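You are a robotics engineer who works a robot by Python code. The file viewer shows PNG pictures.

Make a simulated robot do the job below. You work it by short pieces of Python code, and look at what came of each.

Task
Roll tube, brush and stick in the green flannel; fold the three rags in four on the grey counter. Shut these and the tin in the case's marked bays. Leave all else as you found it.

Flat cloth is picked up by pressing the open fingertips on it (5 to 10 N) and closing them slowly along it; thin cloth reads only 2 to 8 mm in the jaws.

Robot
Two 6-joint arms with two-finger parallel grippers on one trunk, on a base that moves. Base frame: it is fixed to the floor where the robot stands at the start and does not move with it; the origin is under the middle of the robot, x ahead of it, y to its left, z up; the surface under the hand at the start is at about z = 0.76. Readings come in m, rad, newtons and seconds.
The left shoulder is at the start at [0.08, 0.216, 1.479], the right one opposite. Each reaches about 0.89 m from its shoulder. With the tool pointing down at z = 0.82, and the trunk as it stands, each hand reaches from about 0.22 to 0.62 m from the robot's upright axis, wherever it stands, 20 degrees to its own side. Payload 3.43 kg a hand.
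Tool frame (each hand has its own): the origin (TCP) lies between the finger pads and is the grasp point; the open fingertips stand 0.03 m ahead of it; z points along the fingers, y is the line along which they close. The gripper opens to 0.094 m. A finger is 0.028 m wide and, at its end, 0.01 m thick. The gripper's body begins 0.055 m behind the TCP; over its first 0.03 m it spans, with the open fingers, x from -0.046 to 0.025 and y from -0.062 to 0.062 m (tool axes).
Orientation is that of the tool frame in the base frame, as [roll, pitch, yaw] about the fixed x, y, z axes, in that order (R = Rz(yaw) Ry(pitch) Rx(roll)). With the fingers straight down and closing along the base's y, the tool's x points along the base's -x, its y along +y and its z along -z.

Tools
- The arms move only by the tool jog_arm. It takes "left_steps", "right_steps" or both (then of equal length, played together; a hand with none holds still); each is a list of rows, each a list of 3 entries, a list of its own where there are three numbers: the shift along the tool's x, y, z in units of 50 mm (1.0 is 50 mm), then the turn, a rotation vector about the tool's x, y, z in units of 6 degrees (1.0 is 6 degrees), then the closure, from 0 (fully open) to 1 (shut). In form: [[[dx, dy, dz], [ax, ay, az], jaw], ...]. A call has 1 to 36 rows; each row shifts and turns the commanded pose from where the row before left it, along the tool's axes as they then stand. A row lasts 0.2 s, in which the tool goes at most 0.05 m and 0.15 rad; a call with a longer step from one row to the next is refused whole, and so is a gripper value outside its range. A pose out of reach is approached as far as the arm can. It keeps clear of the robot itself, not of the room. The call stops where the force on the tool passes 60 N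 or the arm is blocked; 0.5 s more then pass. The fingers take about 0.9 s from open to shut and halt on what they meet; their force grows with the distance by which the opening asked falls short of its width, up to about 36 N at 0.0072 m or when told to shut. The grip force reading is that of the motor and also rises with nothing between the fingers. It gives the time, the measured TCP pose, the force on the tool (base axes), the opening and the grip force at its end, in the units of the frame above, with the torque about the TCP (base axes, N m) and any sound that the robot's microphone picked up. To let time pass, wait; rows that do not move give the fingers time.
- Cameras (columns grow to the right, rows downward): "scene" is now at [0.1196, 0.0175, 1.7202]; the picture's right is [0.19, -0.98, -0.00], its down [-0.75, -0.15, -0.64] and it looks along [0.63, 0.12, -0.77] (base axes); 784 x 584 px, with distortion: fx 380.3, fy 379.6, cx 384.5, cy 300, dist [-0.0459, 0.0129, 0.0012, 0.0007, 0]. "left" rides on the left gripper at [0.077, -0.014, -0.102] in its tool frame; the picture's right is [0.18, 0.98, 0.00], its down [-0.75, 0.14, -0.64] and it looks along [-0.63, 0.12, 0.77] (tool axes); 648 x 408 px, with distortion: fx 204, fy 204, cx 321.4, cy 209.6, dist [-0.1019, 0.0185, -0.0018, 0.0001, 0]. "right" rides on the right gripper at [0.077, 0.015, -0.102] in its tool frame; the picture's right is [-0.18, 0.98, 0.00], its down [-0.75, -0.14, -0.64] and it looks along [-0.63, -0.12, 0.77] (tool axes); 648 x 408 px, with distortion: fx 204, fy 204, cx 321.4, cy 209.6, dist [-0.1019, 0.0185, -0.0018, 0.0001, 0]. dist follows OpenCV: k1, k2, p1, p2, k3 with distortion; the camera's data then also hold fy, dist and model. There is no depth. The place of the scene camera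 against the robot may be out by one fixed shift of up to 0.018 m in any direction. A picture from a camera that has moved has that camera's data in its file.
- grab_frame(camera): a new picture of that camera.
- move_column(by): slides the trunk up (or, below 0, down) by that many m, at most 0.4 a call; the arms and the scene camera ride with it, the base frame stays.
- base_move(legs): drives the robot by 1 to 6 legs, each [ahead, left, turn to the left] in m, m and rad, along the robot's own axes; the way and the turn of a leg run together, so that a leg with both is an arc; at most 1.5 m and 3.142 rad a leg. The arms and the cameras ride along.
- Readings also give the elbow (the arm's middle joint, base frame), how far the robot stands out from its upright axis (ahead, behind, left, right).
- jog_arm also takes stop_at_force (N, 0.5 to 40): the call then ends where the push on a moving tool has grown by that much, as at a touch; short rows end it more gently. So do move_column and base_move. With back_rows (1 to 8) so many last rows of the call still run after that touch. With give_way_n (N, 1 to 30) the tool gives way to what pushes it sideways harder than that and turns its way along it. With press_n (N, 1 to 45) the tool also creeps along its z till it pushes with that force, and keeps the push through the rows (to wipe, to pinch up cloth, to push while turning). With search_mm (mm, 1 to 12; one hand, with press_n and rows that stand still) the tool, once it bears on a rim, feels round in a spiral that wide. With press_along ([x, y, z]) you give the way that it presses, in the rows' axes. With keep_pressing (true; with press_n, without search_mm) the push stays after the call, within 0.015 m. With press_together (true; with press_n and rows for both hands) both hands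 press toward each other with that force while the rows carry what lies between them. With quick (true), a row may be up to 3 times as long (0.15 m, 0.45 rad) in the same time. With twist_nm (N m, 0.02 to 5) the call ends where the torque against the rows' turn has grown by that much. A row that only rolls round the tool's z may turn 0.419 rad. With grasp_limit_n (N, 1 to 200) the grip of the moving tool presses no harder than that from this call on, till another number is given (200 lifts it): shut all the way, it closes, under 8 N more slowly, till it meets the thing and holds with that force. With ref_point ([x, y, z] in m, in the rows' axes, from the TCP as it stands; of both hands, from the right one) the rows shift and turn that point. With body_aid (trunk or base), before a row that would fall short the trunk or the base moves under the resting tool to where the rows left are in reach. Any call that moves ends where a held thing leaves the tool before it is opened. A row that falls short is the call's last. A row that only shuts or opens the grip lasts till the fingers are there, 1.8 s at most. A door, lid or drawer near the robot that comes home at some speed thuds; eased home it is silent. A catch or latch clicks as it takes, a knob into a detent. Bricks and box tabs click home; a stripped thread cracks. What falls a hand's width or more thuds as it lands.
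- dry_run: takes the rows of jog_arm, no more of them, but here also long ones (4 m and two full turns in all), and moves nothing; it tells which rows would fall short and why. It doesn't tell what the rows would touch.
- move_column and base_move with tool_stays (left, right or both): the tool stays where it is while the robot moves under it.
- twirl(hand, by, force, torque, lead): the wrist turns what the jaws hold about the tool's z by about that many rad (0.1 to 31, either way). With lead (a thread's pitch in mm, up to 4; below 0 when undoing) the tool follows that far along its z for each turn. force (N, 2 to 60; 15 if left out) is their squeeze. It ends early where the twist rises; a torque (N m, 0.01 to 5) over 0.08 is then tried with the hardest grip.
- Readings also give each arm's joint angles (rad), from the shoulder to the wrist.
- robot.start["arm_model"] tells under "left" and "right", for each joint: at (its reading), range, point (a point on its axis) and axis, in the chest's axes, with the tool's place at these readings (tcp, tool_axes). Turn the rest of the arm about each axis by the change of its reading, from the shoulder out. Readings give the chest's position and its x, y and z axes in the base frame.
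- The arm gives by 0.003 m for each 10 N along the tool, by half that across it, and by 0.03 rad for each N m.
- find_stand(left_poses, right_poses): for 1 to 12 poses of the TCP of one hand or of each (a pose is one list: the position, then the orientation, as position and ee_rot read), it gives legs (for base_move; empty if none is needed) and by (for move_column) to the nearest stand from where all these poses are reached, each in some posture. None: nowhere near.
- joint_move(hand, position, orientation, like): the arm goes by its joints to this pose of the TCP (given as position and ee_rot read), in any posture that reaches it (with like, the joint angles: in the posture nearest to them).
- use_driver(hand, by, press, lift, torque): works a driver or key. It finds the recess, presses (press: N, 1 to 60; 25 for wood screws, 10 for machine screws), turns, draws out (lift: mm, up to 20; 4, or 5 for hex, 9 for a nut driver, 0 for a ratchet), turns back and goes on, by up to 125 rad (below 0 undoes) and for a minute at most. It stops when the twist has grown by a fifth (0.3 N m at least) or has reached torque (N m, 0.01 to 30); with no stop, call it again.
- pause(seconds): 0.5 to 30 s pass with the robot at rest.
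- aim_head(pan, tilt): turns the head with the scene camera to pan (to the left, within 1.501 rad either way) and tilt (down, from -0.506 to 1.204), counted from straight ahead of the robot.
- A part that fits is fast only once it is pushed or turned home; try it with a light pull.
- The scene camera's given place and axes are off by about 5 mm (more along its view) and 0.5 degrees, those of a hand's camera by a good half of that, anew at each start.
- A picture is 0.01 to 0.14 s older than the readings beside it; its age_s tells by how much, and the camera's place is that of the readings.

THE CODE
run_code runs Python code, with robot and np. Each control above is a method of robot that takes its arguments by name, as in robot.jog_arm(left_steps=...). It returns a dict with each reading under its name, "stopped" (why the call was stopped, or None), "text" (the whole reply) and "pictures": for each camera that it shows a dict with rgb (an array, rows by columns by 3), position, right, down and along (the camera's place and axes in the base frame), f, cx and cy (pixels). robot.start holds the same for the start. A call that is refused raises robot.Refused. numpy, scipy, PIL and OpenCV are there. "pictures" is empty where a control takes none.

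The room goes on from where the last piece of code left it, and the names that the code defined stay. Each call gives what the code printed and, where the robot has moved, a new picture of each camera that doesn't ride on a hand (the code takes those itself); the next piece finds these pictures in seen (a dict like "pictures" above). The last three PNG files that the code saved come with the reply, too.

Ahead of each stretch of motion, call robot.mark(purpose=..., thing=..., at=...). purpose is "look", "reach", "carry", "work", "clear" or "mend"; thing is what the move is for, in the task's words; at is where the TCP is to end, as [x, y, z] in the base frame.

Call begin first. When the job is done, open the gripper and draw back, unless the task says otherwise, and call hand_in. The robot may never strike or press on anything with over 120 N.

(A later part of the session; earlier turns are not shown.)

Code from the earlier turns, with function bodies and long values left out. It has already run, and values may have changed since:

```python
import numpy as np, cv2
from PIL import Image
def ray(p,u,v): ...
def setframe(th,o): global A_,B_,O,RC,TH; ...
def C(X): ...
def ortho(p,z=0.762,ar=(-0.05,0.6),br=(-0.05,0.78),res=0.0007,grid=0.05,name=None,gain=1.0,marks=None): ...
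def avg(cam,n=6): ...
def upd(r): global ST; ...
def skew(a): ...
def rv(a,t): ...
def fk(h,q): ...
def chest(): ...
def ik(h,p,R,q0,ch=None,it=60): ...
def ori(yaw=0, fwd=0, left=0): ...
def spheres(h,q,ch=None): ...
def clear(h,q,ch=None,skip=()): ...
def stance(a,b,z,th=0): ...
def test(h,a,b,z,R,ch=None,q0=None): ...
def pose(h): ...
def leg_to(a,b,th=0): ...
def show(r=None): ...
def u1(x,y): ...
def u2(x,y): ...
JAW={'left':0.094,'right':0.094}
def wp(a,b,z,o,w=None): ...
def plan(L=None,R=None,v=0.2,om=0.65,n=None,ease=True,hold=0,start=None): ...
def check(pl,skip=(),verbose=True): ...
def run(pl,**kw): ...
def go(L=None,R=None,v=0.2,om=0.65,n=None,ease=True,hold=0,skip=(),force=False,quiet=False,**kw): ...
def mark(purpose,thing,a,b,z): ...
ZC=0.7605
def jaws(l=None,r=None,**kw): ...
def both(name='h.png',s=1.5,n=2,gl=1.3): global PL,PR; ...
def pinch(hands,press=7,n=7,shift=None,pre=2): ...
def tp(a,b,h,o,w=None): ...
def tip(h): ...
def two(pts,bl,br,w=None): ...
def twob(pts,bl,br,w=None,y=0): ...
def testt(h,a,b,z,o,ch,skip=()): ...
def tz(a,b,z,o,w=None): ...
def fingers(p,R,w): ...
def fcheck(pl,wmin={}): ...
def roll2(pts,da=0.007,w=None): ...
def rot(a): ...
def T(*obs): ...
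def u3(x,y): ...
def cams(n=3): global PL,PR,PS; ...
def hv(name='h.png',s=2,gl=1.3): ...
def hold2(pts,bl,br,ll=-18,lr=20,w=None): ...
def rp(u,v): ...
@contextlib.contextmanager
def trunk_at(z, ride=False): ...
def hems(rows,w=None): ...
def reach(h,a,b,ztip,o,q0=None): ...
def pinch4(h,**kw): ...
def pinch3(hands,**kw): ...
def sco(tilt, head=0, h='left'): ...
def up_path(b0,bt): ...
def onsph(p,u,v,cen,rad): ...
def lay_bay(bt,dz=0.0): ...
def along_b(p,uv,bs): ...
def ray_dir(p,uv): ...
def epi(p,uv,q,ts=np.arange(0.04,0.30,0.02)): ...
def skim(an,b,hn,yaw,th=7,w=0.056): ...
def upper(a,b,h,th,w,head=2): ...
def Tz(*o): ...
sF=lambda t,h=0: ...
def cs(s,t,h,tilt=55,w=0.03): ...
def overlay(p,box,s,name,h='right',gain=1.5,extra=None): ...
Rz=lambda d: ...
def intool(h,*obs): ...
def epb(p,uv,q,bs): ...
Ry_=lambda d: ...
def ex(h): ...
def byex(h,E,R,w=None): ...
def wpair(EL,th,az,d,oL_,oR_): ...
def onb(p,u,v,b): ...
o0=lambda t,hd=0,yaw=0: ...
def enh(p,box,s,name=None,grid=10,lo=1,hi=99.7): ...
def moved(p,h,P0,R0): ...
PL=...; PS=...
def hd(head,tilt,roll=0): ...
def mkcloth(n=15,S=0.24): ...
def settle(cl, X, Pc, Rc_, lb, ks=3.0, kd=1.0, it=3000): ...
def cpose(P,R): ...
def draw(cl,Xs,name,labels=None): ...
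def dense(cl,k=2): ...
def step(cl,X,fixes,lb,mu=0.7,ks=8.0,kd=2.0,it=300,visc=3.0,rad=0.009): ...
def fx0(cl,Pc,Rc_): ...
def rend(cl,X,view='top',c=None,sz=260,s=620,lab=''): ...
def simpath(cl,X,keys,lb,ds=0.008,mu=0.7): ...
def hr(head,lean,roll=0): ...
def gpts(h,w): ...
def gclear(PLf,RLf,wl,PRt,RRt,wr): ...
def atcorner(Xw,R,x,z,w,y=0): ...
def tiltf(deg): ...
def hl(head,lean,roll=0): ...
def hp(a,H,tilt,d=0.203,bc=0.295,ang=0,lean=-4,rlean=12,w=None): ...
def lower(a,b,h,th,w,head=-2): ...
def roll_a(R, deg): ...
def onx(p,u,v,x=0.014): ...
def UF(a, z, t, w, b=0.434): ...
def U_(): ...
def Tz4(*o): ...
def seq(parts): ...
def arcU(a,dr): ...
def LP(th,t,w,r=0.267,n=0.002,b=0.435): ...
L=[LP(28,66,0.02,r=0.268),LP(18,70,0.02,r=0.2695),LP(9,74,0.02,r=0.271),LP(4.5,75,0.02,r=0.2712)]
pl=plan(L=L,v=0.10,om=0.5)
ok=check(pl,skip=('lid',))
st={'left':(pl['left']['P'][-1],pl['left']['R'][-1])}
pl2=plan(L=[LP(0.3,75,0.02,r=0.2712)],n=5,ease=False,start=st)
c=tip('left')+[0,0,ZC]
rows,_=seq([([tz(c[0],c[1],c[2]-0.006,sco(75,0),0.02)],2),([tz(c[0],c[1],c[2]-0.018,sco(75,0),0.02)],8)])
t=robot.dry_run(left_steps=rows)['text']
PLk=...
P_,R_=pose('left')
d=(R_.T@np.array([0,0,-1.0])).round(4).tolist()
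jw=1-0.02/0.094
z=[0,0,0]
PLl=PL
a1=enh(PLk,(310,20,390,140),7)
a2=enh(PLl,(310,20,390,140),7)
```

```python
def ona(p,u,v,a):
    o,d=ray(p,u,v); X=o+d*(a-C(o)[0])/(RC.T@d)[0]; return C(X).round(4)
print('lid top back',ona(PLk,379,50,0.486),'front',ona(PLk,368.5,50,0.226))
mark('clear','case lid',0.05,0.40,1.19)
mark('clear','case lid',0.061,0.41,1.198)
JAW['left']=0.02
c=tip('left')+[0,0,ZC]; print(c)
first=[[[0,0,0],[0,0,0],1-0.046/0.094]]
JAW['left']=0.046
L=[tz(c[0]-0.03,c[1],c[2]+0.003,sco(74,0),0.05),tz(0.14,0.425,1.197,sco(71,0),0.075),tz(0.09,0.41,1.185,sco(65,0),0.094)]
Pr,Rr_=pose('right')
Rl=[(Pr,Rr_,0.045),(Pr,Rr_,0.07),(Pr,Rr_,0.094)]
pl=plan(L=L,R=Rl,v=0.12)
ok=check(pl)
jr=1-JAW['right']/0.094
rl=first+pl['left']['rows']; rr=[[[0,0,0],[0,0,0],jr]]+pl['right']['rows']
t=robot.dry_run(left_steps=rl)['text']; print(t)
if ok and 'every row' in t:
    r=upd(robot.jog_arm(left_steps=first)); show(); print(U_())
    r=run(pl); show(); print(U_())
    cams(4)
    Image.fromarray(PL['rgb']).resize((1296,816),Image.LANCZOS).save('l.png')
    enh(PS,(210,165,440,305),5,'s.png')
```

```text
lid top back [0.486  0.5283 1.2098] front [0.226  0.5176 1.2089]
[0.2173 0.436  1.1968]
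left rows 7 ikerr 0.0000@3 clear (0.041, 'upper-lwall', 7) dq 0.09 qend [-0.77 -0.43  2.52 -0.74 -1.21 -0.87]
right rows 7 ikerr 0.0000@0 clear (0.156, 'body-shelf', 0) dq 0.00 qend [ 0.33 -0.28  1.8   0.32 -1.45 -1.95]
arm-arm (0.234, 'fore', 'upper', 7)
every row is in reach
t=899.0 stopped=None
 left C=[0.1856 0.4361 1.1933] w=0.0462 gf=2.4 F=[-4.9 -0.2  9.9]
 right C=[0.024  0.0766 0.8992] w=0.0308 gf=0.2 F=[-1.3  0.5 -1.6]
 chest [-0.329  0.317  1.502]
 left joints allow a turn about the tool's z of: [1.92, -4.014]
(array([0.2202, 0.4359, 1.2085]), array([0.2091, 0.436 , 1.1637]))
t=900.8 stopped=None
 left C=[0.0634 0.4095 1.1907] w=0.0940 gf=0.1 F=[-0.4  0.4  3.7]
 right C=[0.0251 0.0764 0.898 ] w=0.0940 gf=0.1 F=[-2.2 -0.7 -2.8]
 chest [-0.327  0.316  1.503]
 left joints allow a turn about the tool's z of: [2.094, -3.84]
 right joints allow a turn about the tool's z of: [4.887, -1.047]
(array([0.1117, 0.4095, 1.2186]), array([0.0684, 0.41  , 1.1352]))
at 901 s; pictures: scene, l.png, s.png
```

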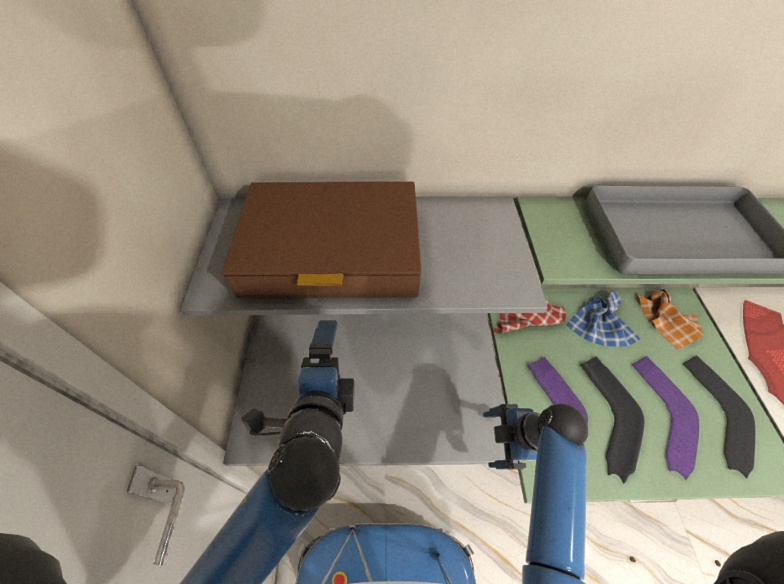

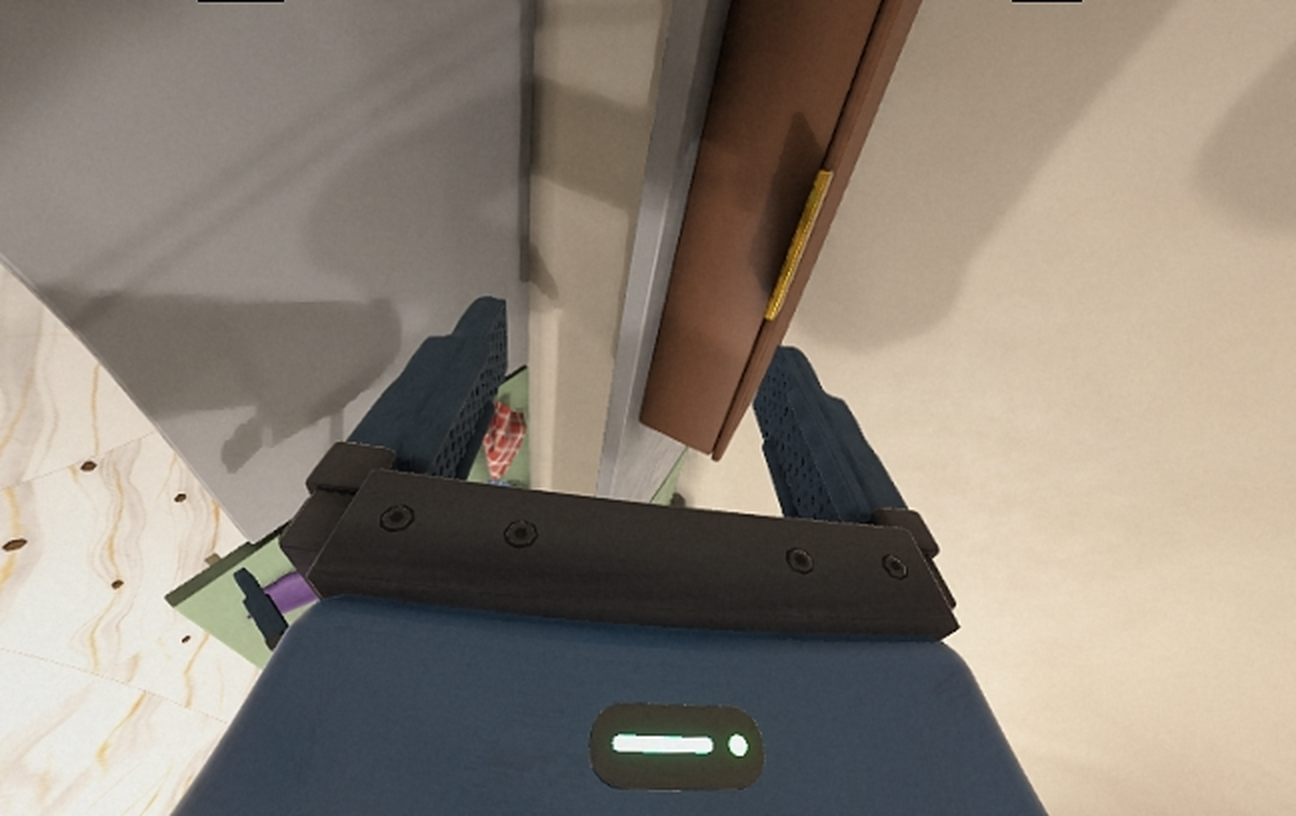

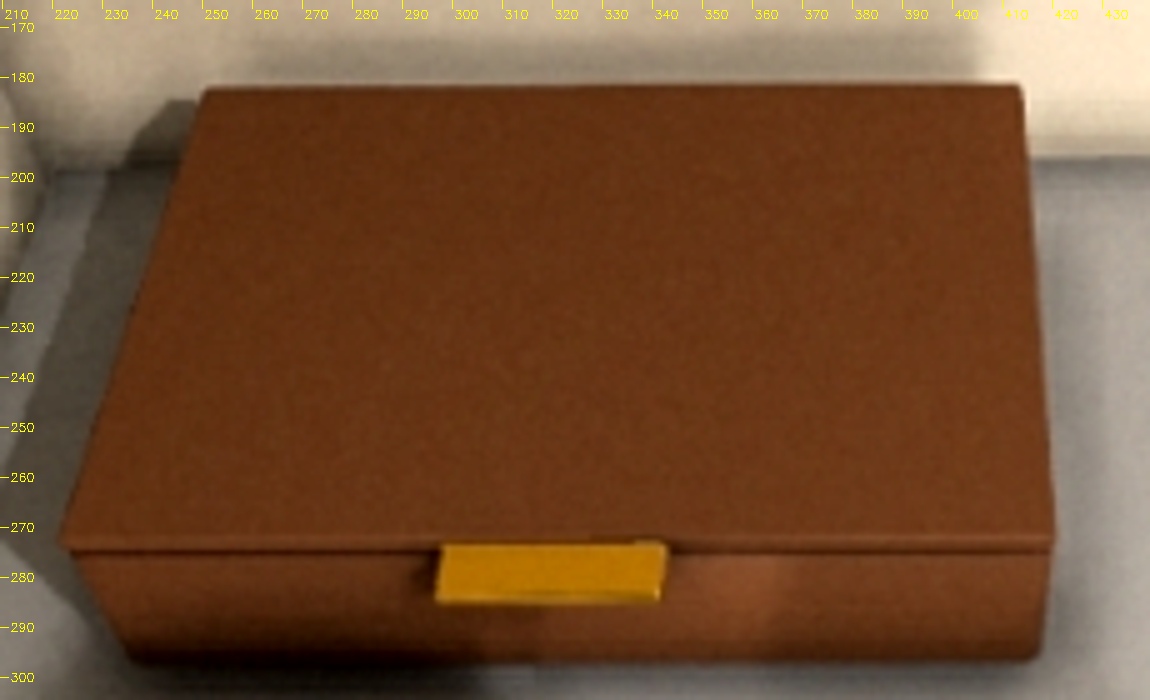

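```python
p0=robot.start['pictures']['scene']
i0=ortho(p0,z=0.765,ar=(-0.15,0.55),br=(-0.75,0.75),res=0.0013,grid=0.1)
i1=ortho(PS,z=0.765,ar=(-0.15,0.55),br=(-0.75,0.75),res=0.0013,grid=0.1)
Image.fromarray(np.vstack([i0,i1])).save('cmp.png')
Image.fromarray(p0['rgb']).save('start.png')
```

```text
at 901 s; pictures: cmp.png, start.png
```

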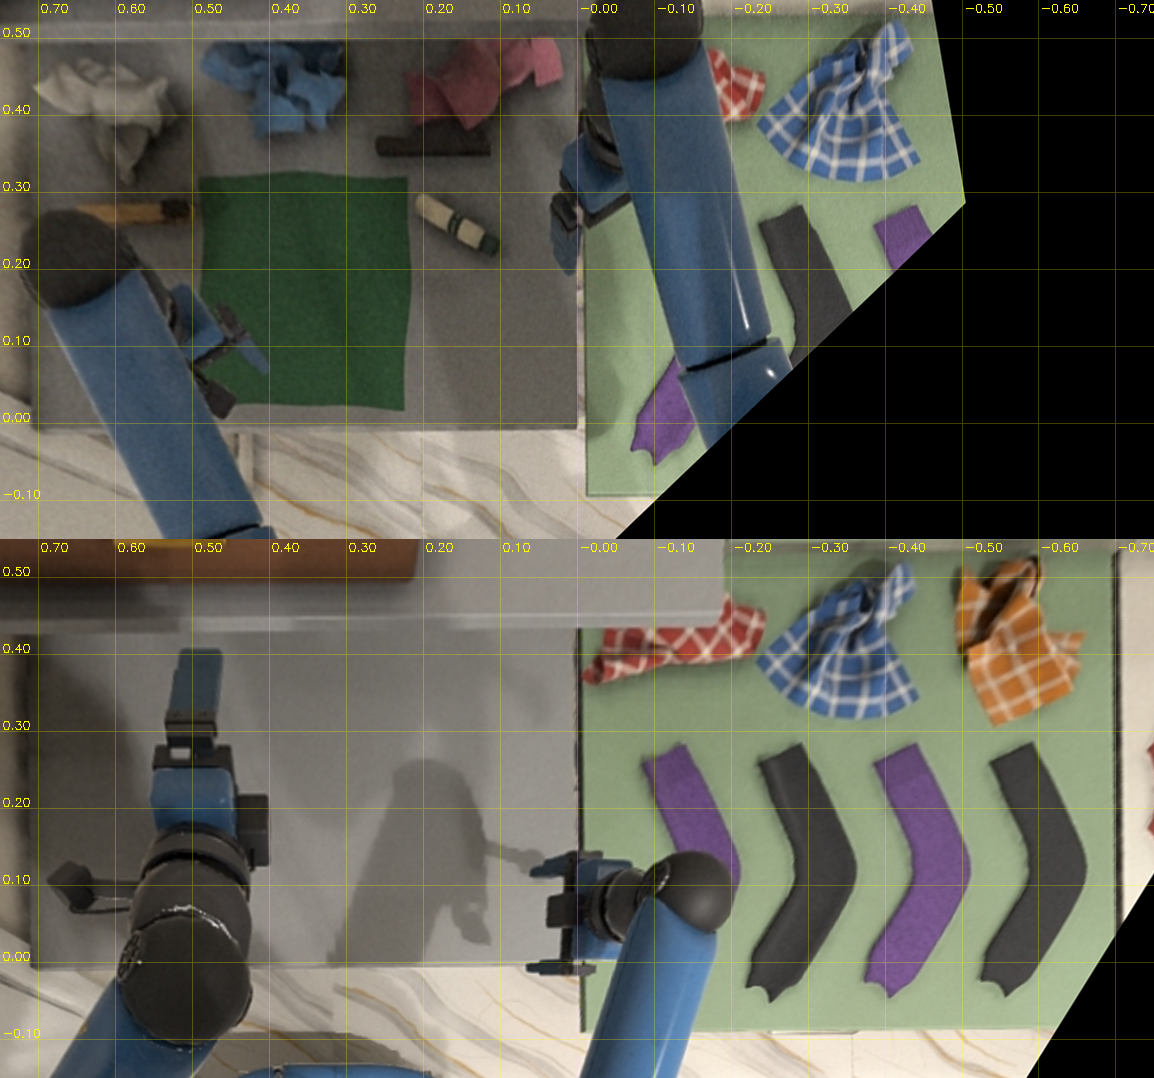

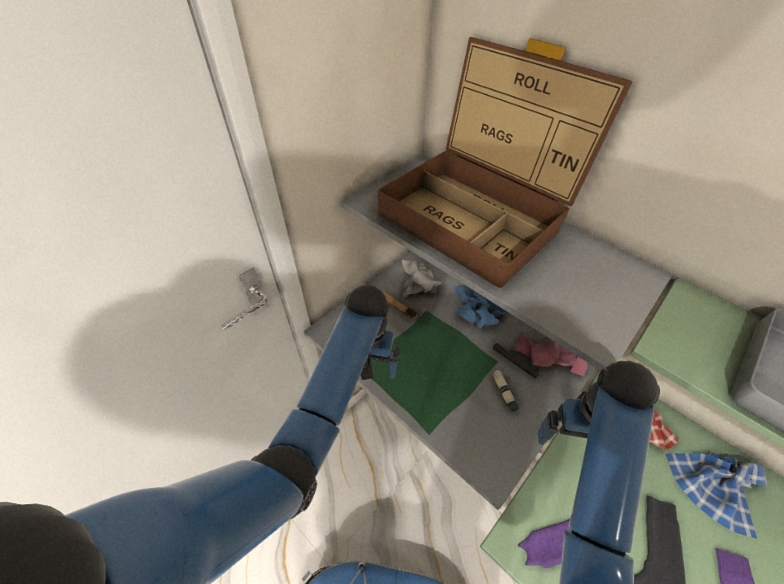

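Request:
hand_in()

```text
Handed in.
```

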